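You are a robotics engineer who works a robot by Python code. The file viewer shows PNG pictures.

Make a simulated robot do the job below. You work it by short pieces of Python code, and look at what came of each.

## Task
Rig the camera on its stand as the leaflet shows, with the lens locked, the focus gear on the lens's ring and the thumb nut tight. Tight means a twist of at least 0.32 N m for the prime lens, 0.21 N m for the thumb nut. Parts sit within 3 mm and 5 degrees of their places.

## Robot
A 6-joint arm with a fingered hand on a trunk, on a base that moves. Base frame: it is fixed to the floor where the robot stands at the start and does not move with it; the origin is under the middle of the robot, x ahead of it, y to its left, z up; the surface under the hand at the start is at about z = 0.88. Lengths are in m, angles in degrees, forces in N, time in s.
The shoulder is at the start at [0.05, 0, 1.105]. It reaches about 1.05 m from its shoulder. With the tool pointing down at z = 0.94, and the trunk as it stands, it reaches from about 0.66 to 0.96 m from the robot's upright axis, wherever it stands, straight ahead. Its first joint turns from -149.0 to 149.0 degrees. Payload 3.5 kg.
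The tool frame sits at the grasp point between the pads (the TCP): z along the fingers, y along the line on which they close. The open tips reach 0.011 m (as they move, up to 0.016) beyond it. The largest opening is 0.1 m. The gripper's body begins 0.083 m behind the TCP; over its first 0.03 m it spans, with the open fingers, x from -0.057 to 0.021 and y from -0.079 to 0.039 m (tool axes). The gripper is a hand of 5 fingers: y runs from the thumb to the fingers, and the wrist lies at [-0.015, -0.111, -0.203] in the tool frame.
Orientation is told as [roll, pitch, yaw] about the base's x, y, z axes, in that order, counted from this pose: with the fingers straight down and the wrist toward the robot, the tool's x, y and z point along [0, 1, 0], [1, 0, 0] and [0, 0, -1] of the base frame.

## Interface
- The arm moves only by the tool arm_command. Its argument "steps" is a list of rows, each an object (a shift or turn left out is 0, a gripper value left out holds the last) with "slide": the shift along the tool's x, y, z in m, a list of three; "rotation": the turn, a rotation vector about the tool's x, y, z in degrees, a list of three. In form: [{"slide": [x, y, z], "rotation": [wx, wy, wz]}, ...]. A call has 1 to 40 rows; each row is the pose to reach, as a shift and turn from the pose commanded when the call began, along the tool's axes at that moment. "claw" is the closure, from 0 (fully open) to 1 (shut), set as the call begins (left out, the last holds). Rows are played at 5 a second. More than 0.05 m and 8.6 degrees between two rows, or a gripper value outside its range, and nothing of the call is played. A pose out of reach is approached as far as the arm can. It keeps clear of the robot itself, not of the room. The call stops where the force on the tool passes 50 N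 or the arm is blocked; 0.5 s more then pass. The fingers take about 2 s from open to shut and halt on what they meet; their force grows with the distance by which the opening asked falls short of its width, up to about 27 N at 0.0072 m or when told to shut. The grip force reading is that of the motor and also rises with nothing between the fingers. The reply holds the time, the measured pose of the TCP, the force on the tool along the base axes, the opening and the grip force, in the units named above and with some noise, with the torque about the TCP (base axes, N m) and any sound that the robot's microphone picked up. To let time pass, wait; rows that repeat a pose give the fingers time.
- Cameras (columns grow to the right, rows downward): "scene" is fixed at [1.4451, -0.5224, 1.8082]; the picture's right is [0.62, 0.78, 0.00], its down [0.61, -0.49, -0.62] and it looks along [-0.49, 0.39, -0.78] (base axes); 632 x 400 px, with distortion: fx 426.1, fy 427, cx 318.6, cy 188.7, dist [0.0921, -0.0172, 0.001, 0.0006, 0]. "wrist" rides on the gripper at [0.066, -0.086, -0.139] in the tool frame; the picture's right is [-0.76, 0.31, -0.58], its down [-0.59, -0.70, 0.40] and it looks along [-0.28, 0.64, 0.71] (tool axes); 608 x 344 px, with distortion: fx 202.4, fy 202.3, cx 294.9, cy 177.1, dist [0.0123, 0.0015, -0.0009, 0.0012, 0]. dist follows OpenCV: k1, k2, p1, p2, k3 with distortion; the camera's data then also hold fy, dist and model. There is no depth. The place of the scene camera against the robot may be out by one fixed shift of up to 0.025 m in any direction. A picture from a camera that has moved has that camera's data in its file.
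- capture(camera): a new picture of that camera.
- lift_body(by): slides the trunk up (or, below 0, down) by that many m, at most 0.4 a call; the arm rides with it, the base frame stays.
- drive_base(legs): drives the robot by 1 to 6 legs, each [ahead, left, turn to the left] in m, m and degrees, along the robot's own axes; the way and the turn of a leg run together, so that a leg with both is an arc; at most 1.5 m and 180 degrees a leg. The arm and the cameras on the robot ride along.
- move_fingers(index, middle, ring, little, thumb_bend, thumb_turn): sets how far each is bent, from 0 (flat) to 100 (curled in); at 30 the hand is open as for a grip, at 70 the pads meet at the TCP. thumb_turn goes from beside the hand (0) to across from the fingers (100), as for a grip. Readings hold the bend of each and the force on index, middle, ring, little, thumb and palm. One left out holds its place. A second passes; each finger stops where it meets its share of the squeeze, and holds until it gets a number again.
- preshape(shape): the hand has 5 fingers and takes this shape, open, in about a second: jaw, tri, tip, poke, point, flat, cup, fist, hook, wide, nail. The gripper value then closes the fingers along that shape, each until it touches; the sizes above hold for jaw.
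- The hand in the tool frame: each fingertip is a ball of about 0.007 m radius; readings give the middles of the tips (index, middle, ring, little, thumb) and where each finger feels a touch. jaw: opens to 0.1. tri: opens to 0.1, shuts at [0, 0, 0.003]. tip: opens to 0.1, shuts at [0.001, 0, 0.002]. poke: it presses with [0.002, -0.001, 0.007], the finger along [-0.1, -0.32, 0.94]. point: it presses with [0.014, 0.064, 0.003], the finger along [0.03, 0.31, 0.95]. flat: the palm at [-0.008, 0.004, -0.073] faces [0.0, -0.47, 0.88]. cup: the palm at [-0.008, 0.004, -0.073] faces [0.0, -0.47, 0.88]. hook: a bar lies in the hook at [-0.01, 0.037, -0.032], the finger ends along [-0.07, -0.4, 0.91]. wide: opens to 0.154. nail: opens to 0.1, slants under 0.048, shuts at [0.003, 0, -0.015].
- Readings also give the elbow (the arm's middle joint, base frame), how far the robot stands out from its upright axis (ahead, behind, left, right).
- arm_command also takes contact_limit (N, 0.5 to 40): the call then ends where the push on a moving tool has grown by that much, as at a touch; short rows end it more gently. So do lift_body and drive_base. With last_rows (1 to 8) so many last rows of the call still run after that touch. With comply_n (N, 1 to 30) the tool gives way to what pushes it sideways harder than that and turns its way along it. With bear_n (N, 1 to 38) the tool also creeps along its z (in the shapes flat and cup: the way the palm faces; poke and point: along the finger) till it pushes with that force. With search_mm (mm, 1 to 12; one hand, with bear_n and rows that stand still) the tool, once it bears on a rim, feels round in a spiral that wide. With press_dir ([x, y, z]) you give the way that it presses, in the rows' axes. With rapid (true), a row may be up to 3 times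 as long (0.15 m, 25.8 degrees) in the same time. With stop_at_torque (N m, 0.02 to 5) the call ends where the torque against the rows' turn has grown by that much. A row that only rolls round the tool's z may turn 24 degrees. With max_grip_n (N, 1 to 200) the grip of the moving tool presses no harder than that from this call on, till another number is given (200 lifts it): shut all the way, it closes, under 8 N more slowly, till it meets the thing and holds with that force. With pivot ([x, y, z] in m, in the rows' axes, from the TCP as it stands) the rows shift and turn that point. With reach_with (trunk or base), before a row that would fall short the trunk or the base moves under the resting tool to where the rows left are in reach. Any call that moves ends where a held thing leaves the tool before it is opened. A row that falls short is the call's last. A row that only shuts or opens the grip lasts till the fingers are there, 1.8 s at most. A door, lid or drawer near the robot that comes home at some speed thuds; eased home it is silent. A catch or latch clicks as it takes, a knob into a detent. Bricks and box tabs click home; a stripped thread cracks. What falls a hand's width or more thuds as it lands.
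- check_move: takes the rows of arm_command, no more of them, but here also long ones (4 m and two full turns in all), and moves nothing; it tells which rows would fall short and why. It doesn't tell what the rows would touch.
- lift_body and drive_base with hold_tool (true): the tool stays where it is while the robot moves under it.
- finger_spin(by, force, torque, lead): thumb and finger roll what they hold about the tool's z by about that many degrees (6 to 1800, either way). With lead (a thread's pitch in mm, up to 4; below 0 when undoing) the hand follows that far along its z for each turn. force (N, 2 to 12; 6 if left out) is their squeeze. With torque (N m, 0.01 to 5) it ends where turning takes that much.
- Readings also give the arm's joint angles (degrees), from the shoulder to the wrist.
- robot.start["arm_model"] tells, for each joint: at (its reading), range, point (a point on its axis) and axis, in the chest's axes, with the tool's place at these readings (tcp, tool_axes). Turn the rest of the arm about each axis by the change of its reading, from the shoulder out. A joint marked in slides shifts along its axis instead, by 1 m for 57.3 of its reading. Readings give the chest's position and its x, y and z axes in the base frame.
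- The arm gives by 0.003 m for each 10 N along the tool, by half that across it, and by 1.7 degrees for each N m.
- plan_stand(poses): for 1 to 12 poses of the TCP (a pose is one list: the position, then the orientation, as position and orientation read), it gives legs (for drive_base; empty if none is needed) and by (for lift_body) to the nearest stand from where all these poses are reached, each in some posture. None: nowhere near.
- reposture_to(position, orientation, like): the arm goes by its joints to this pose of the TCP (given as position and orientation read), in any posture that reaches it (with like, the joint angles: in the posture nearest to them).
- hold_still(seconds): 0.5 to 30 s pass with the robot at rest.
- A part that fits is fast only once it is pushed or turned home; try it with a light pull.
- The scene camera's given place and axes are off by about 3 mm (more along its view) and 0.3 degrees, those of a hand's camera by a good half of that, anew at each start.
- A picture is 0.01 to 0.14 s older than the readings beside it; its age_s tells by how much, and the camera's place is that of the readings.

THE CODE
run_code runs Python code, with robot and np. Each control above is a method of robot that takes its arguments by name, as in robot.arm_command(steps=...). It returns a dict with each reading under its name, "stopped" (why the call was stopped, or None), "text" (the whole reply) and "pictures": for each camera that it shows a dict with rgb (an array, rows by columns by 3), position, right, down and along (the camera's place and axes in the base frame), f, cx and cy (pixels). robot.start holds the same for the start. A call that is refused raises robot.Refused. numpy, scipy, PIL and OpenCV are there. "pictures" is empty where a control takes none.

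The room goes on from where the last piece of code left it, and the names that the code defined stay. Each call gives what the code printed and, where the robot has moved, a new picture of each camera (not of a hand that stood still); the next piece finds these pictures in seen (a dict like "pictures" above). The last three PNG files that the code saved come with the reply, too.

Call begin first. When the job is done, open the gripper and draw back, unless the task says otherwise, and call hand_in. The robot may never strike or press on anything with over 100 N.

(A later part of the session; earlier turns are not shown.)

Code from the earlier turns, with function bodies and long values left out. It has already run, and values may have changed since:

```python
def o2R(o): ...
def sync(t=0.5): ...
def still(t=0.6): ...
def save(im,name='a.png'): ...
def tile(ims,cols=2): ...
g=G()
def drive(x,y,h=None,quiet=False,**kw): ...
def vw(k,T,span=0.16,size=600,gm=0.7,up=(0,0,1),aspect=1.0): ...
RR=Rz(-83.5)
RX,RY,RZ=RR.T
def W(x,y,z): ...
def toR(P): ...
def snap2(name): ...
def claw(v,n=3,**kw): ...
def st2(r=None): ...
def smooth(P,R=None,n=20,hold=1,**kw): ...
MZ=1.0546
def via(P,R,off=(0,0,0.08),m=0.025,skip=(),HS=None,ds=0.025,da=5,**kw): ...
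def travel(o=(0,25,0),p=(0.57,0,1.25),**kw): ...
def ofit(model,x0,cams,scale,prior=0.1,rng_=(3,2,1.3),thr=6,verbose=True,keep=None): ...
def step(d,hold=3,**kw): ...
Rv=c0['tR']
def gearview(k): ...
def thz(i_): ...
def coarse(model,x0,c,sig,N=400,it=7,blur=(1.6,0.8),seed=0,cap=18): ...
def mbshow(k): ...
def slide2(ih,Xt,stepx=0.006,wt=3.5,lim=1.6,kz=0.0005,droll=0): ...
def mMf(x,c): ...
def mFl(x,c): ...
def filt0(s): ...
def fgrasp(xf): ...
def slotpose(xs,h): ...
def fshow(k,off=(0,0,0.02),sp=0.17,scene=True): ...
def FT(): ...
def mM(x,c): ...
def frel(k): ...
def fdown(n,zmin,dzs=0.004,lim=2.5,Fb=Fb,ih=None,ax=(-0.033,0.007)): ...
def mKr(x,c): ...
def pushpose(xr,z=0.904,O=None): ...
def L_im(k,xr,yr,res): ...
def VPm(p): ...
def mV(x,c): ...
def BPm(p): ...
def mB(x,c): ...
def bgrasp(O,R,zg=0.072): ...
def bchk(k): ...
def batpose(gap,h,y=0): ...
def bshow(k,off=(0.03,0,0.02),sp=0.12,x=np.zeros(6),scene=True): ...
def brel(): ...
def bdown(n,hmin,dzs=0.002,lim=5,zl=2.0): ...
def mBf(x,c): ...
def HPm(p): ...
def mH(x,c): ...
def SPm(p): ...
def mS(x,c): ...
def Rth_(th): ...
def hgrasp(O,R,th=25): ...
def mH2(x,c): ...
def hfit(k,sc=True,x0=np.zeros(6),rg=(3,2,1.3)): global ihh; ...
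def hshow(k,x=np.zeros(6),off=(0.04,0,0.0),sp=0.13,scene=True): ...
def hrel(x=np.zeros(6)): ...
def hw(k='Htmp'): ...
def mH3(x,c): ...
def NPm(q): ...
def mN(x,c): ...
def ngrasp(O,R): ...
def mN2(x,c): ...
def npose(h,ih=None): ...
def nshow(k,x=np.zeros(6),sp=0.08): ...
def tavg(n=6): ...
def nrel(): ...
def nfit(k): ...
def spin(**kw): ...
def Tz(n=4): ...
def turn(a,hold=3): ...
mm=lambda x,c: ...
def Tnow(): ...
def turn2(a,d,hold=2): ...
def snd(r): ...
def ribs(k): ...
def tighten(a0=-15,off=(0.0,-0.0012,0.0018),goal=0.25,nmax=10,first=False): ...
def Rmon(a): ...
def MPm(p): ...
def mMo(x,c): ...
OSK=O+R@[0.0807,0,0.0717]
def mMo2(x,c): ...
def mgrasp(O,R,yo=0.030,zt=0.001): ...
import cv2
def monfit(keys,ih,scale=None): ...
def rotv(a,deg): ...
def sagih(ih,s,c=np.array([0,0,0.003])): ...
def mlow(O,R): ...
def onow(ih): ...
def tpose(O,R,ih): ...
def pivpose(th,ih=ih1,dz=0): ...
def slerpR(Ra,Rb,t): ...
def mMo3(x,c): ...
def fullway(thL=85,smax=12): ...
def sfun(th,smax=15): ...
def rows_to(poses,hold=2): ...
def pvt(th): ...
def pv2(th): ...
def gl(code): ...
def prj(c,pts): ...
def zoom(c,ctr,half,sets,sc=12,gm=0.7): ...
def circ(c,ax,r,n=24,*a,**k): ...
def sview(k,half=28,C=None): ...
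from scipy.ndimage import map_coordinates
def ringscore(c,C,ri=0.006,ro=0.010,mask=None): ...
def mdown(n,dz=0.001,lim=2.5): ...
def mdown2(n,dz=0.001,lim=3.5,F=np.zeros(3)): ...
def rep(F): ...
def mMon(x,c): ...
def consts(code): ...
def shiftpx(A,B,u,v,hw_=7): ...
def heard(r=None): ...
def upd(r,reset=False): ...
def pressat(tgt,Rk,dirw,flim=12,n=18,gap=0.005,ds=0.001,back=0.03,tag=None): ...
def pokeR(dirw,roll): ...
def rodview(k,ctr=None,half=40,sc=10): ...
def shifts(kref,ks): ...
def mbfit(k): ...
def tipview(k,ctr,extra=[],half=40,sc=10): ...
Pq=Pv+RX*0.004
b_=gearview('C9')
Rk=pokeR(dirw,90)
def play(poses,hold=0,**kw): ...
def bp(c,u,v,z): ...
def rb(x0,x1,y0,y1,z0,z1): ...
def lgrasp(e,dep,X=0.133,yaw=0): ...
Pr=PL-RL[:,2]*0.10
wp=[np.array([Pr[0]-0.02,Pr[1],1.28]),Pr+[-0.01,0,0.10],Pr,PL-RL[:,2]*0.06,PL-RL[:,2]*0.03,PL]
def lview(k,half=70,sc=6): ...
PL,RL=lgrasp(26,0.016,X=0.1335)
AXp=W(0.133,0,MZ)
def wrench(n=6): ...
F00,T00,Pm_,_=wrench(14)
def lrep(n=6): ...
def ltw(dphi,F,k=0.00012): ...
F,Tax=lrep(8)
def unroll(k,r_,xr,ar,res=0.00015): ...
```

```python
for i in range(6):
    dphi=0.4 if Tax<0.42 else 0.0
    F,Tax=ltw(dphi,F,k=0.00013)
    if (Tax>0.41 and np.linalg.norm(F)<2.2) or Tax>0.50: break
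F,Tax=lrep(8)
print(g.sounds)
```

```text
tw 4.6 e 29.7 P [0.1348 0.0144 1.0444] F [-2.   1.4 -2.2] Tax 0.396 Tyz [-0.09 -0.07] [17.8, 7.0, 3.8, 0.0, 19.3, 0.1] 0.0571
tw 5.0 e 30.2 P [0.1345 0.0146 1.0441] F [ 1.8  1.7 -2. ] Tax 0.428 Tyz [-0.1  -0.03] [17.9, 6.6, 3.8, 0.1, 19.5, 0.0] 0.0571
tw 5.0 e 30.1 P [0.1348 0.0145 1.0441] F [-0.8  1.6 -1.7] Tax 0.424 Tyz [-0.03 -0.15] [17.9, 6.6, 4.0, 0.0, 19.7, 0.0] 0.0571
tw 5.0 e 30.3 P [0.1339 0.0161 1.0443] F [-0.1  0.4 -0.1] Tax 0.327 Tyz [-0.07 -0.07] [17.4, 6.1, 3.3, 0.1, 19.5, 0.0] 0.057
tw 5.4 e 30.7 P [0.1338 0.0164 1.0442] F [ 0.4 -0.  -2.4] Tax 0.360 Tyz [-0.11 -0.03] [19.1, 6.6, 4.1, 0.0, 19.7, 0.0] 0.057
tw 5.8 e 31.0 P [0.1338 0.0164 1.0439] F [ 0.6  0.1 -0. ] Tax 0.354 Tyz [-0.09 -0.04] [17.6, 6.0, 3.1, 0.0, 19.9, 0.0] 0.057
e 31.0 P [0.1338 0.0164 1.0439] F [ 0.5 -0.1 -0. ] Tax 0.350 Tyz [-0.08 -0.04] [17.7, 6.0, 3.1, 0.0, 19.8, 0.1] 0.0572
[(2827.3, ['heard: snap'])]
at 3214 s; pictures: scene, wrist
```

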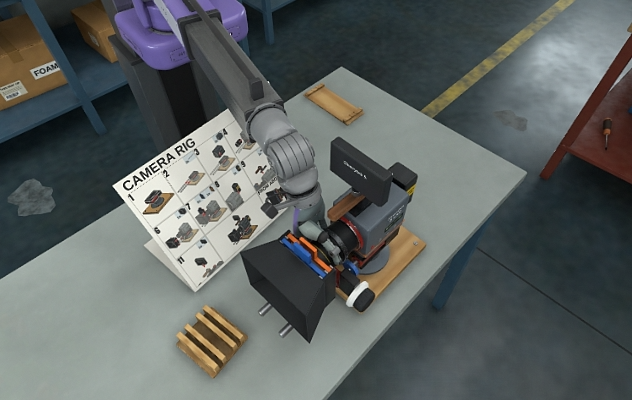

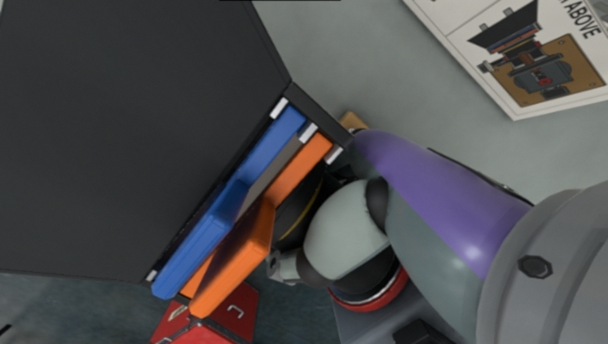

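```python
print(g.r['joint angles'])
F,Tax=ltw(-0.7,F)
claw(0.04,n=8); lrep(1)
r=smooth(g.cP-g.cR[:,2]*0.03,g.cR,n=8,hold=1,contact_limit=3)
r=smooth(Pr,RL,n=14,hold=3); st2()
snap2('D5')
save(tile([unroll(k,0.037,(0.10,0.15),(-10,130)) for k in ['D1s','D5s']]+[unroll(k,0.037,(0.10,0.15),(60,200)) for k in ['D1','D5']],4),'a.png')
def angshift(k1,k2,ar,xr=(0.124,0.138),r_=0.0365):
    pr=[]
    for k in (k1,k2):
        c=g.snaps[k]; an=np.radians(np.arange(ar[0]-12,ar[1]+12,0.1)); xs=np.linspace(xr[0],xr[1],15)
        X_,A_=np.meshgrid(xs,an); P_=W(0,0,0)+np.stack([X_,r_*np.cos(A_),MZ+r_*np.sin(A_)],-1)@RR.T
        uv=prj(c,P_.reshape(-1,3)); G=c['rgb'].astype(float).mean(2)
        pr.append(map_coordinates(G,[uv[:,1],uv[:,0]],order=3).reshape(X_.shape).mean(1))
    a,b=pr; n=len(a); sc=[np.corrcoef(a[120:n-120],b[120+s:n-120+s])[0,1] for s in range(-110,111)]
    return (np.argmax(sc)-110)*0.1,max(sc)
print('scene',angshift('D1s','D5s',(30,115)),'wrist',angshift('D1','D5',(85,130)))
shifts('C13s',['D5s'])
```

```text
[10.0, 92.2, 0.0, 18.4, 6.1, -70.9, 163.3]
tw 5.1 e 30.8 P [0.1347 0.0148 1.0425] F [-0.8  2.1 -0. ] Tax 0.242 Tyz [-0.1  -0.09] [17.1, 5.8, 3.4, 0.1, 21.5, 0.0] 0.0567
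e 31.1 P [0.1349 0.0148 1.0429] F [ 0.2  0.1 -0.2] Tax 0.019 Tyz [0.01 0.01] [0.0, 0.1, 0.1, 0.0, 0.0, 0.0] 0.0972
3226.3 [ 1.039  -0.2593  1.0918] [-0.05, -0.25, 0.18] [-0.04, -0.01, 0.0] [0.1, 0.0, 0.0, 0.0, 0.0, 0.1] []
scene (np.float64(0.0), np.float64(0.9979761929999081)) wrist (np.float64(0.5), np.float64(0.9966740491314025))
D5s    hoodL -0.46,+0.56 | hoodR +0.51,+0.27 | rodL -0.13,+0.08 | rodR +0.02,-0.10 | knob -0.03,+0.00 | gear -0.11,-0.10 | blue -0.17,+0.59 | plate -0.01,+0.07 | leafTop -0.00,-0.05 | leafL +0.01,+0.01
at 3227 s; pictures: scene, wrist, a.png
```

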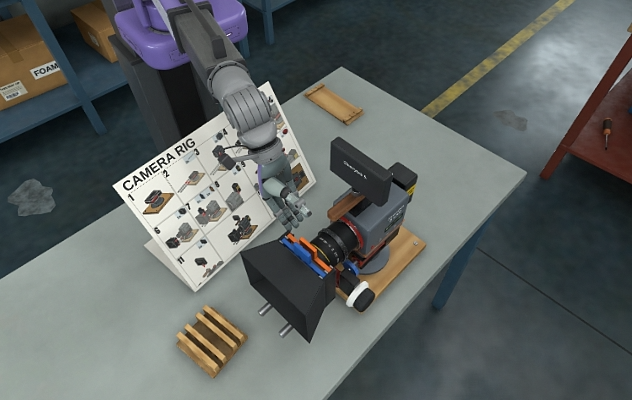

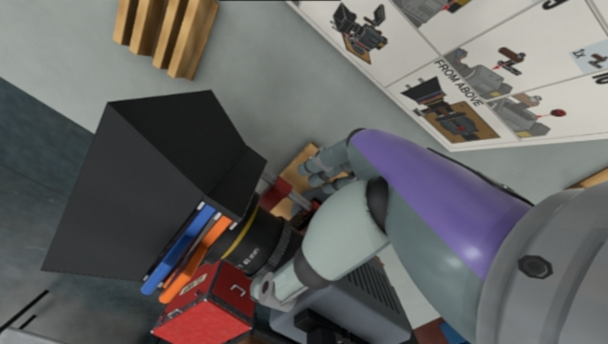

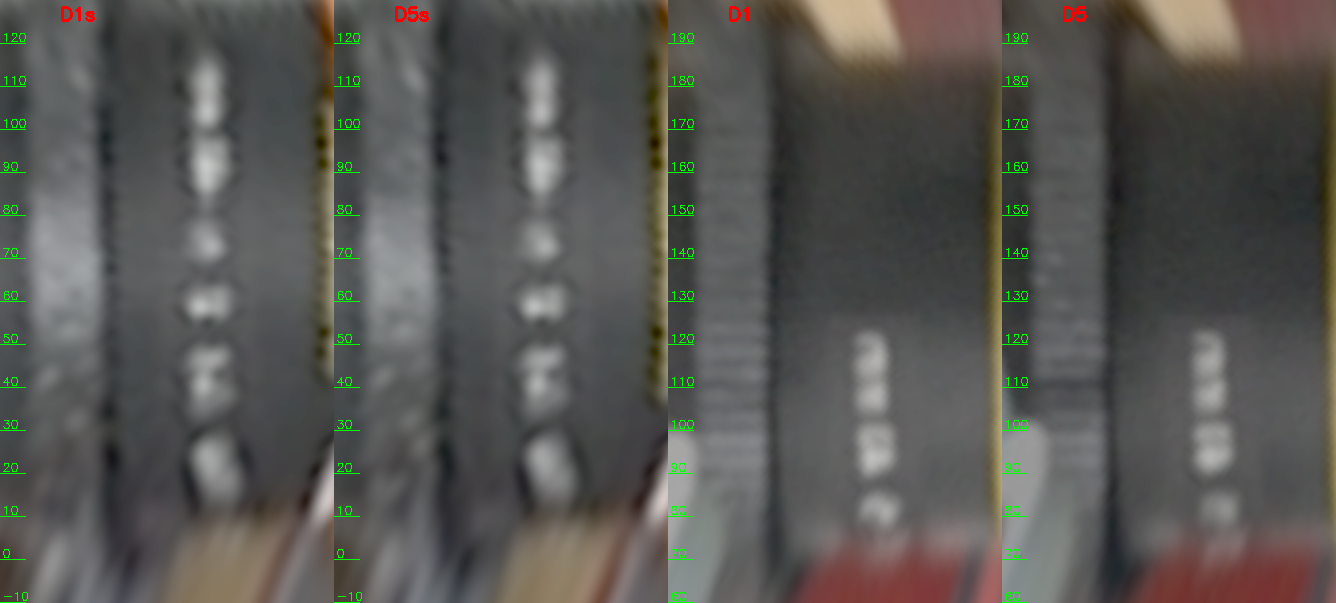

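```python
smooth(wp[1],RL,n=12,hold=0)
smooth(np.array([0.96,-0.255,1.31]),RL,n=14,hold=1)
r=robot.drive_base(legs=[[-0.215,0.045,0]]); upd(r,True); print(r['stopped'],r['robot x, y, heading'],r['position'])
sync()
r=via(np.array([0.66,-0.08,1.30]),o2R([0,-15,0]),off=(0,0,0.02),m=0.04)
r=robot.lift_body(by=-0.013); upd(r,True); sync()
travel()
snap2('D6'); mbfit('D6s'); shifts('C13s',['D6s']); print(g.P,g.r['joint angles'])
```

```text
None [-0.0486, -0.0737, 0.7] [0.7471, -0.2091, 1.3093]
D6s [0.1672 0.0003 0.9676 0.3423 1.2086 0.6874] ring [ 0.159  -0.0003  1.0537] hood [0.262  0.0009 1.0515]
D6s    hoodL -0.44,+0.58 | hoodR +0.50,+0.28 | rodL -0.17,+0.10 | rodR +0.02,-0.14 | knob -0.08,+0.05 | gear -0.13,-0.11 | blue -0.22,+0.59 | plate -0.06,+0.11 | leafTop +0.00,+0.01 | leafL +0.02,+0.02
[ 0.5211 -0.0647  1.2509] [1.7, 119.3, 0.0, 5.5, 0.3, -107.5, -1.9]
at 3247 s; pictures: scene, wrist
```

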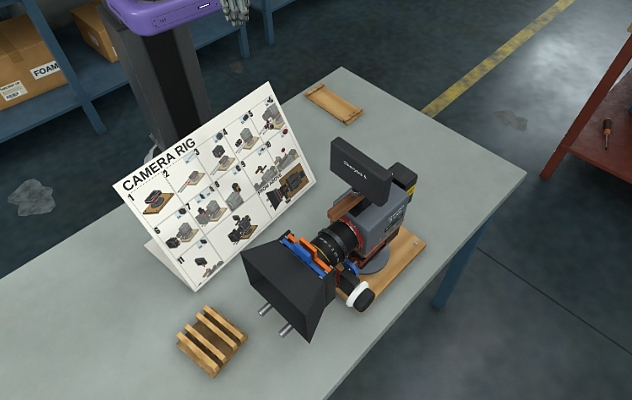

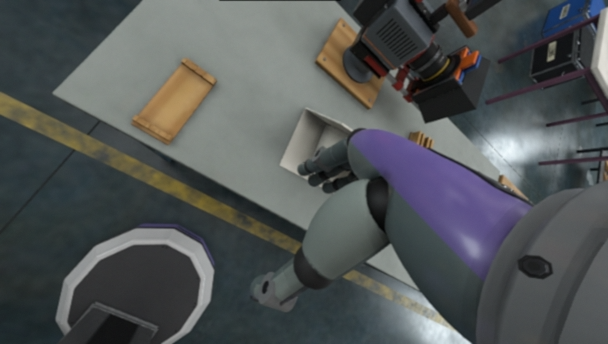

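```python
upd(robot.preshape(shape='poke'))
for w_ in [(-0.1,0.45,-15),(0.13,0.93,-49),(0.85,0.92,-83.5),(1.42,0.92,-110),(1.78,0.66,-145),(1.95,0.3,-173.5),(1.93,-0.44,-173.5)]:
    drive(*w_,quiet=True)
    print(g.r['robot x, y, heading'],g.r['stopped'],g.P)
    if g.r['stopped']: break
sync()
tipk=np.array(g.r['fingertips'][0]); print(tipk)
r=via(W(0.32,0.01,0.985)-Rk@tipk,Rk,off=tuple(RR@np.array([0.03,0.06,0.05])))
st2(); snap2('D7'); mbfit('D7s')
save(rodview('D7',W(0.30,0.02,0.97),half=45),'a.png')
```

```text
[-0.1022, 0.4688, -15.0] None [0.4513 0.323  1.2514]
[0.1377, 0.9457, -50.9] None [0.4991 0.5042 1.2509]
[0.8403, 0.8921, -85.7] None [0.8812 0.3281 1.2508]
[1.4, 0.9218, -109.5] None [1.2165 0.3849 1.2499]
[1.7934, 0.6524, -144.8] None [1.3308 0.3244 1.2517]
[1.9472, 0.3025, -173.5] None [1.3873 0.2374 1.2503]
[1.9461, -0.4314, -172.2] None [ 1.383  -0.5081  1.2507]
[0.0028 0.0007 0.0004]
3284.4 [ 1.1419 -0.4357  0.9861] [0.6, -0.6, 0.3] [0.01, 0.01, 0.01] [0.0, 0.0, 0.0, 0.1, 0.0, 0.1] []
D7s [0.1671 0.0004 0.9677 0.3777 1.2956 0.6668] ring [ 0.1591 -0.0003  1.0538] hood [0.2621 0.0009 1.0514]
at 3285 s; pictures: scene, wrist, a.png
```

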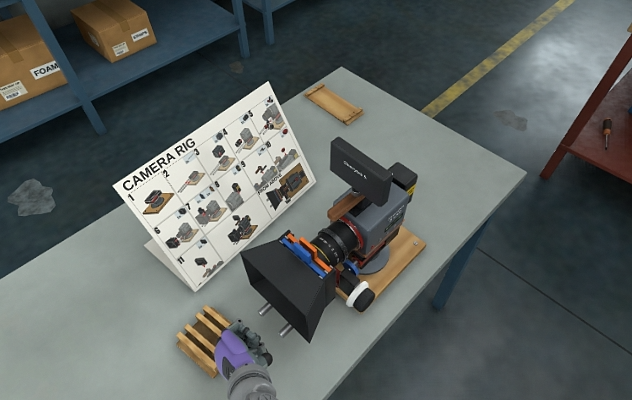

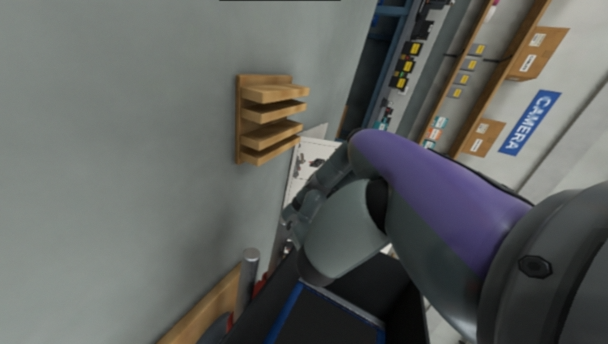

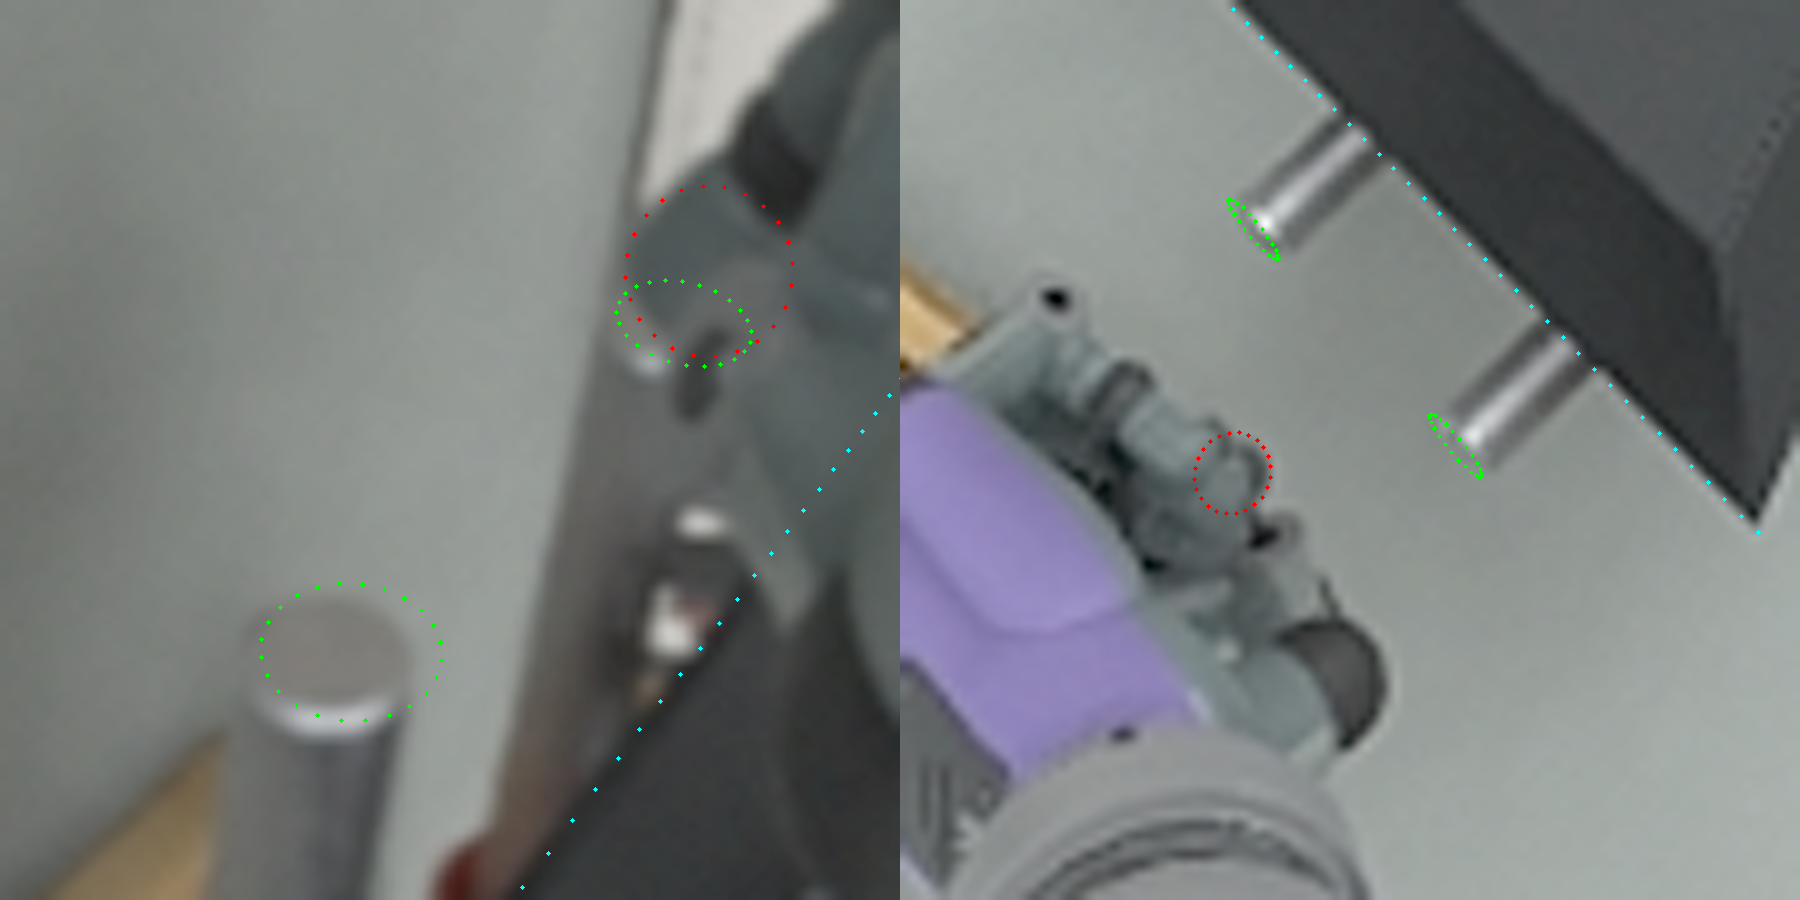

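```python
tg=W(0.2635,0.0,0.9785)
r=smooth(tg+RX*0.02-[0,0,0.004]-Rk@tipk,Rk,n=10,hold=1,contact_limit=3)
r=smooth(tg-[0,0,0.004]-Rk@tipk,Rk,n=8,hold=3,contact_limit=3)
Fb=RR.T@np.array(still(1.0)['mean force']); print(Fb,g.r['finger forces'])
nup=0
for i in range(12):
    F=step([-0.0004,0,0.001],hold=3)-Fb; nup+=1
    print(np.round(toR(g.P+g.R@tipk),4),np.round(F,1),g.r['finger forces'])
    if np.linalg.norm(F)>5: break
for i in range(nup):
    F=step([0.0002,0,-0.001],hold=1)-Fb
    if g.r['finger forces'][0]<0.3: break
r=smooth(g.cP+RX*0.015-[0,0,0.002],g.cR,n=6,hold=0)
r=smooth(g.cP+RX*0.045+[0,0,0.01],g.cR,n=8,hold=2)
snap2('D8'); mbfit('D8s'); shifts('u1s',['C13s','D7s','D8s']); print(g.sounds)
```

```text
[ 0.1601 -0.0082  0.    ] [0.0, 0.0, 0.0, 0.1, 0.0, 0.1]
[ 0.2641 -0.001   0.9765] [-0.   0.1  0.1] [0.1, 0.0, 0.0, 0.1, 0.1, 0.1]
[ 0.2641 -0.001   0.9765] [-0.3  0.1 -0.4] [0.0, 0.0, 0.0, 0.0, 0.0, 0.0]
[0.2622 0.0001 0.9783] [0.  0.1 0.1] [0.0, 0.1, 0.1, 0.0, 0.1, 0.0]
[ 0.2622 -0.0009  0.9785] [-0.1  0.3 -0.2] [0.5, 0.0, 0.1, 0.0, 0.0, 0.0]
[ 0.2614 -0.0001  0.9798] [ 0.6 -0.1 -1.4] [1.8, 0.1, 0.1, 0.0, 0.0, 0.0]
[ 0.2614 -0.0005  0.9803] [ 1.2  0.4 -2.2] [2.7, 0.1, 0.0, 0.0, 0.1, 0.0]
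[ 0.261  -0.0021  0.981 ] [ 2.9  0.5 -3. ] [4.1, 0.1, 0.1, 0.0, 0.1, 0.1]
[ 0.2606 -0.0017  0.982 ] [ 3.5  0.4 -4.2] [4.9, 0.1, 0.0, 0.0, 0.0, 0.1]
D8s [0.1672 0.0006 0.9685 0.4563 1.1156 0.3437] ring [ 0.1589 -0.0002  1.0546] hood [0.2619 0.0004 1.0526]
C13s   hoodL -0.02,+0.13 | hoodR +0.11,-0.01 | rodL     --      | rodR -0.07,+0.11 | knob -0.07,+0.06 | gear -0.10,+0.14 | blue     --      | plate +0.05,-0.07 | leafTop +0.01,+0.01 | leafL -0.01,+0.02
D7s    hoodL -0.45,+0.70 | hoodR +0.60,+0.23 | rodL     --      | rodR -0.00,+0.03 | knob +0.03,-0.06 | gear -0.12,+0.11 | blue     --      | plate -0.02,-0.00 | leafTop -0.00,-0.01 | leafL -0.00,+0.01
D8s    hoodL -0.12,+0.24 | hoodR +0.17,+0.07 | rodL +0.23,-0.26 | rodR -0.06,+0.12 | knob +0.00,-0.06 | gear -0.09,+0.12 | blue     --      | plate -0.04,+0.01 | leafTop +0.01,-0.00 | leafL +0.00,+0.00
[(2827.3, ['heard: snap'])]
at 3305 s; pictures: scene, wrist
```

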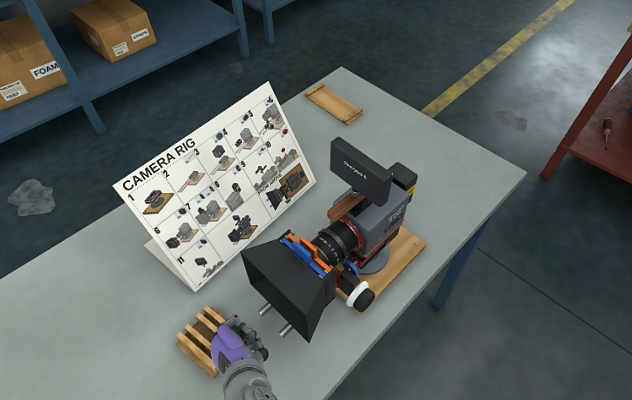

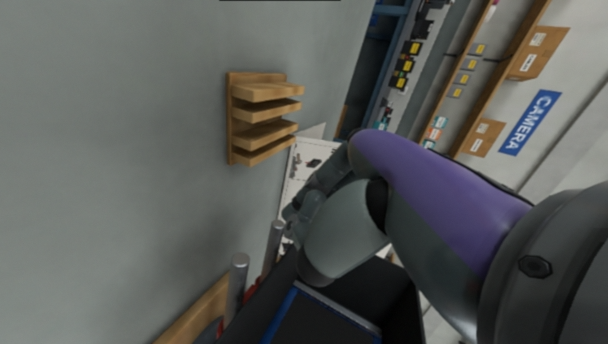

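```python
r=smooth(g.cP+RX*0.02+RR[:,1]*0.12+[0,0,0.08],g.cR,n=12,hold=0)
r=via(Pq+RR[:,1]*0.01+[0,0,0.01],Rv,off=tuple(RR@np.array([0,0.07,0.05])),m=0.018)
snap2('E1'); a_=gearview('E1')
r=smooth(g.cP+RR[:,1]*0.13+[0,0,0.08],g.cR,n=14,hold=1)
r=smooth(g.cP+[0,0,0.03],rotv(RX,-25)@g.cR,n=12,hold=2)
snap2('E2')
b_=vw('E2',W(0.07,0,1.08),span=0.50,size=900)
b_=b_['rgb'] if isinstance(b_,dict) else b_
save(a_,'a.png'); save(np.asarray(b_),'b.png')
A_=g.snaps['S0']['rgb']; B__=g.snaps['E2s']['rgb']
save(tile([cv2.resize(A_,None,fx=1.4,fy=1.4),cv2.resize(B__,None,fx=1.4,fy=1.4)],2),'c.png')
for nm,(u,v) in {'leafTop':(268,84),'leafL':(115,186),'leafB':(197,289),'cradle':(308,93),'cradle2':(350,122),'rack':(214,373),'rack2':(180,345),'board':(422,244)}.items():
    sub=(slice(v-20,v+20),slice(u-20,u+20)); p,e=shiftpx(A_[sub],B__[sub],20,20,5); print(nm,np.round(p,2),round(e,2))
```

```text
Traceback (most recent call last):
  File "code462", line 5, in <module>
    r=smooth(g.cP+[0,0,0.03],rotv(RX,-25)@g.cR,n=12,hold=2)
  File "code83", line 6, in smooth
    if not c['text'].startswith('every row is in reach'): raise RuntimeError(c['text'])
                                                          ^^^^^^^^^^^^^^^^^^^^^^^^^^^^^
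RuntimeError: would fall short: row 12, 13, 14 (row 12: joint 3 at its end (1 is at the shoulder); short by 0.003 m and 2.0 degrees; the last pose is in reach with the trunk moved by -0.05 m; with reach_with the robot looks for a place from which the rows are in reach)
fingertips at the last pose, as now bent (base frame): [[1.364, -0.148, 1.107], [1.393, -0.138, 1.128], [1.408, -0.129, 1.127], [1.416, -0.119, 1.128], [1.379, -0.139, 1.142]]
at 3323 s; pictures: scene, wrist
```

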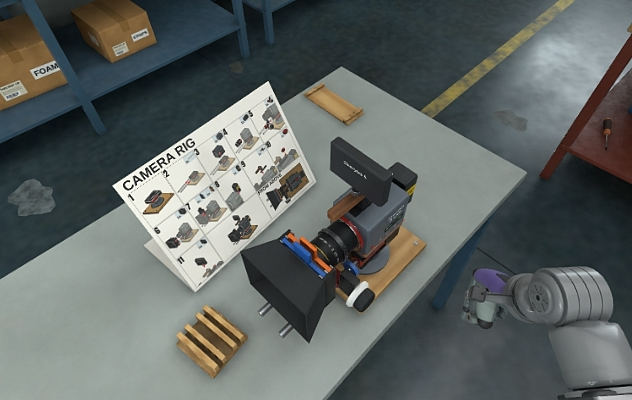

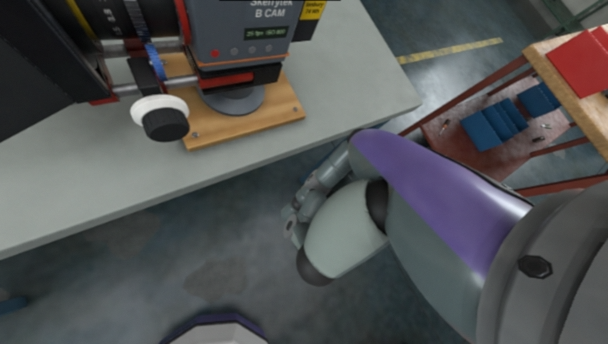

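```python
r=robot.drive_base(legs=[[-0.08,0,0]],hold_tool=True); upd(r,True); sync()
upd(robot.preshape(shape='jaw')); claw(0.0,n=3)
r=smooth(g.cP+[0,0,0.03],rotv(RX,-32)@g.cR,n=14,hold=2)
snap2('E2')
b_=vw('E2',W(0.07,0,1.08),span=0.50,size=900)
b_=b_['rgb'] if isinstance(b_,dict) else b_
save(a_,'a.png'); save(np.asarray(b_),'b.png')
A_=g.snaps['S0']['rgb']; B__=g.snaps['E2s']['rgb']
save(tile([cv2.resize(A_,None,fx=1.4,fy=1.4),cv2.resize(B__,None,fx=1.4,fy=1.4)],2),'c.png')
for nm,(u,v) in {'leafTop':(268,84),'leafL':(115,186),'leafB':(197,289),'cradle':(308,93),'cradle2':(350,122),'rack':(214,373),'rack2':(180,345),'board':(422,244)}.items():
    sub=(slice(v-20,v+20),slice(u-20,u+20)); p,e=shiftpx(A_[sub],B__[sub],20,20,5); print(nm,np.round(p,2),round(e,2))
```

```text
leafTop [-0.01 -0.01] 0.0
leafL [-0.03 -0.02] 0.0
leafB [-0.08  0.05] 0.02
cradle [-0.69  0.28] 1.11
cradle2 [-13.11  -9.51] 0.79
rack [-0.13  0.82] 0.25
rack2 [-0.61  1.14] 0.37
board [ 0.03 -0.04] 0.02
at 3331 s; pictures: scene, wrist, a.png, b.png, c.png
```

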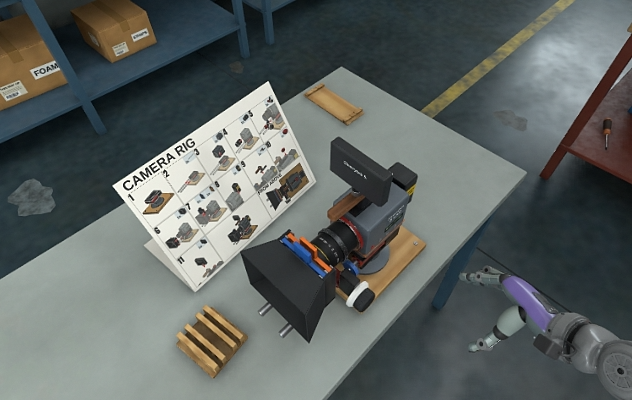

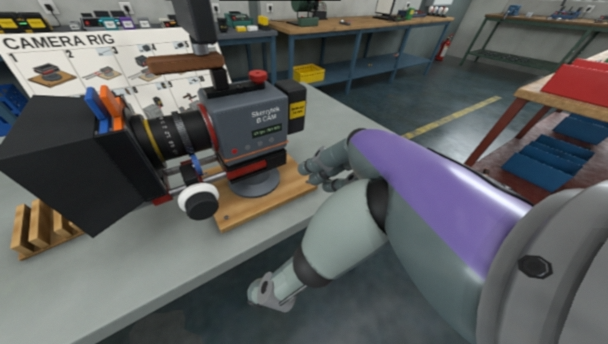

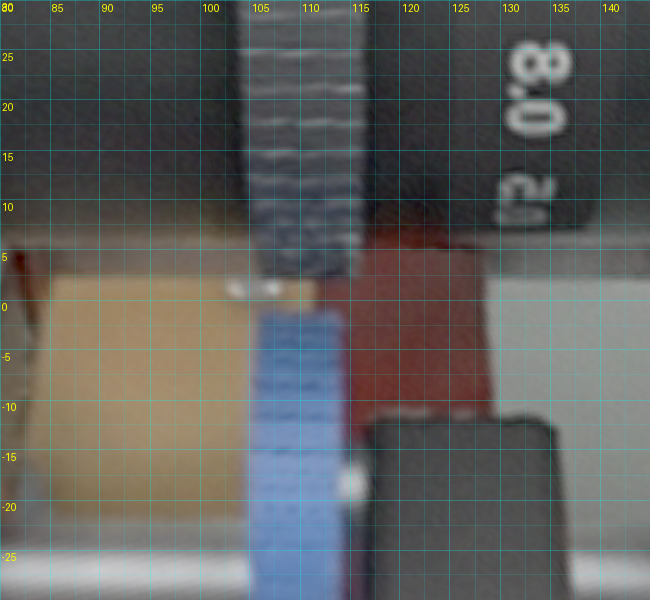

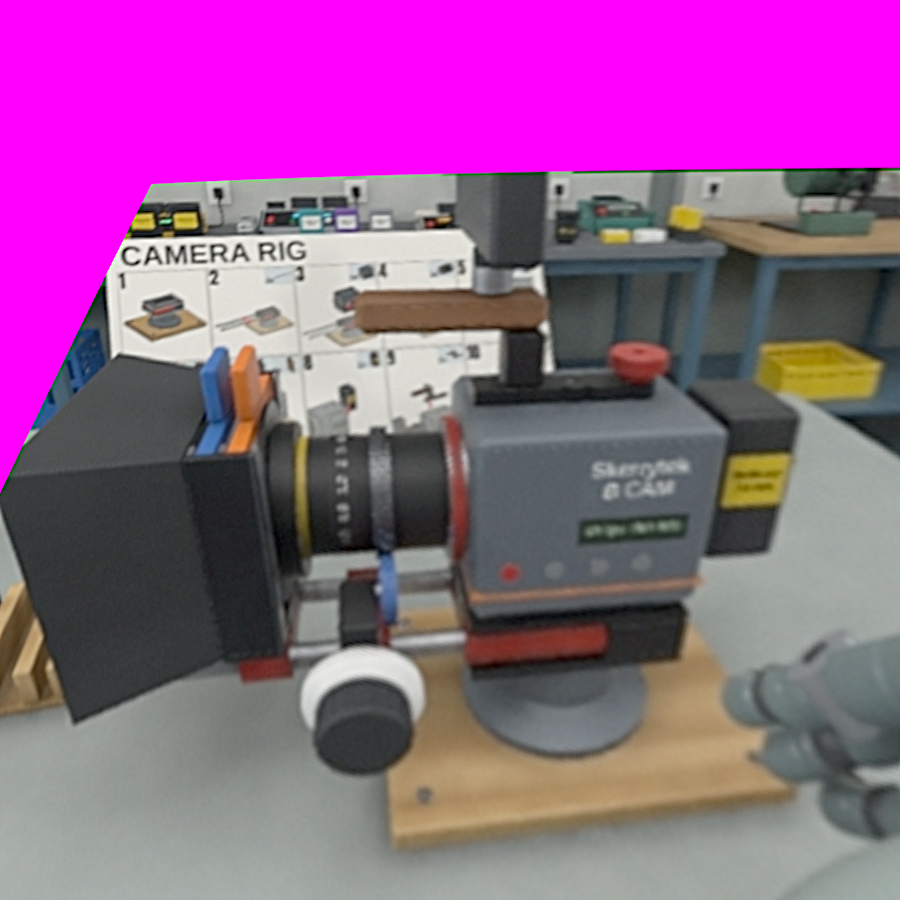

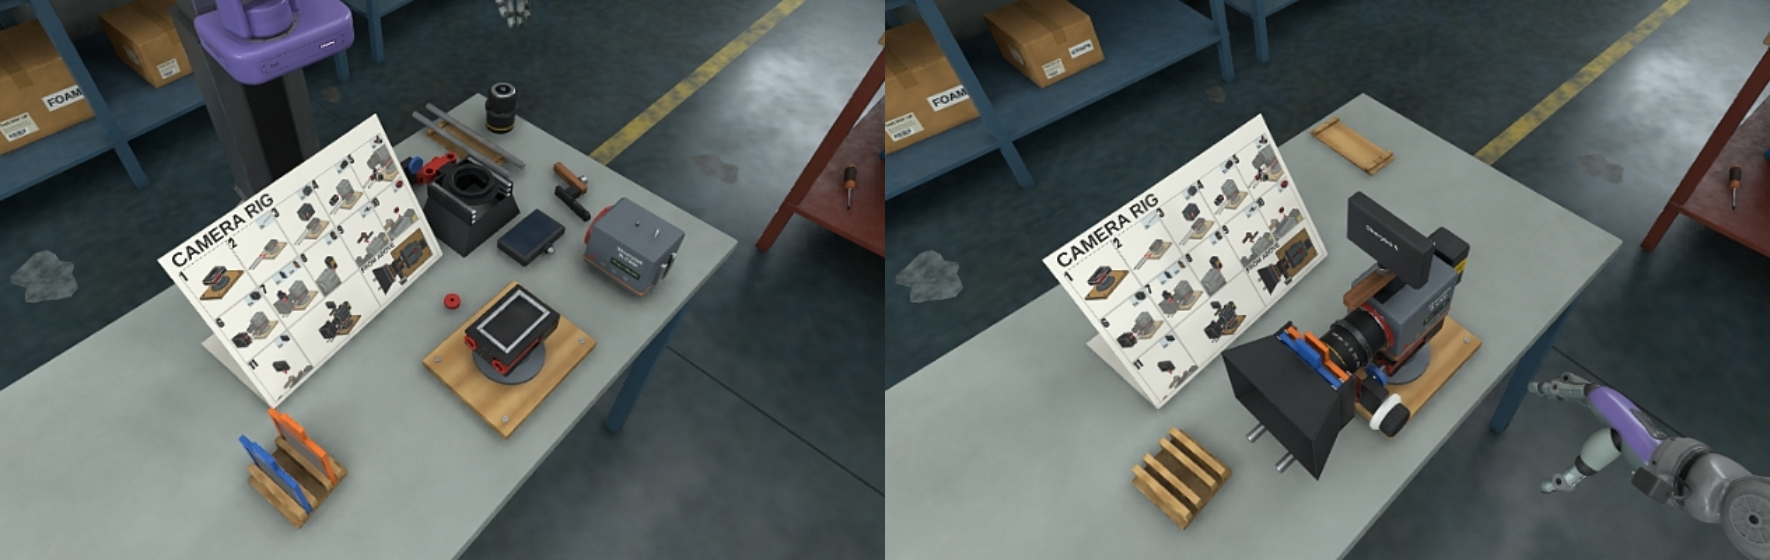

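```python
try:
    travel()
except Exception as e: print('travel',e)
claw(0.0,n=2)
upd(robot.hold_still(seconds=20))
snap2('E3'); mbfit('E3s'); shifts('D8s',['E3s']); print(g.P,g.r['gripper_width'],g.sounds)
xx=ofit(mMon,np.r_[toR(OSK),0,0,0],[g.snaps['M25'],g.snaps['E3s']],np.array([0.002,0.002,0.002,2,2,2]))
```

```text
E3s [0.1673 0.0003 0.968  0.4201 0.9244 0.4577] ring [ 0.1587 -0.0004  1.054 ] hood [0.2617 0.0004 1.0524]
E3s    hoodL +0.00,+0.01 | hoodR +0.02,+0.01 | rodL -0.06,+0.01 | rodR     --      | knob -0.05,+0.08 | gear -0.11,-0.09 | blue +0.04,+0.01 | plate +0.06,-0.01 | leafTop +0.00,+0.00 | leafL +0.00,-0.00
[ 1.4561 -0.5012  1.2485] 0.0991 [(2827.3, ['heard: snap'])]
fit [ 0.0493 -0.002   1.1811  0.0121 -0.3673 -0.5476] n [164, 177] med 0.21
at 3357 s; pictures: scene, wrist
```

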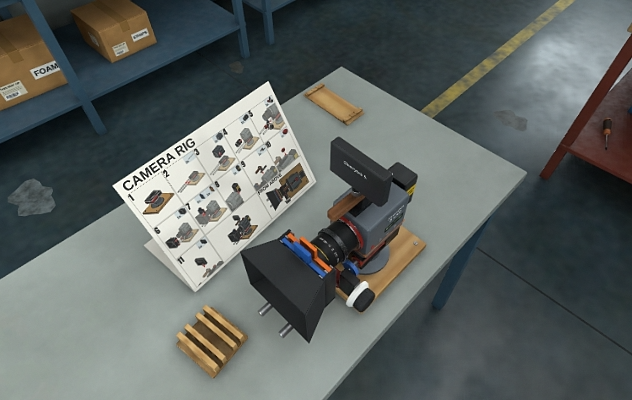

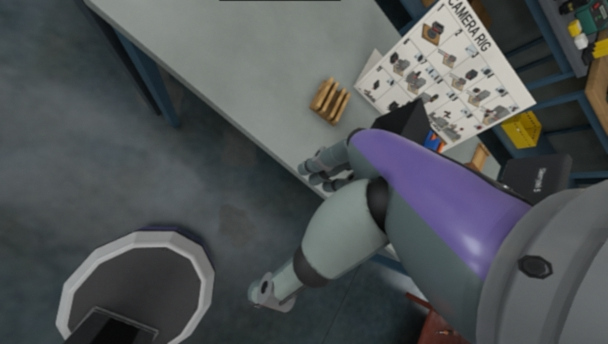

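Request:
hand_in()

```text
Handed in.
```

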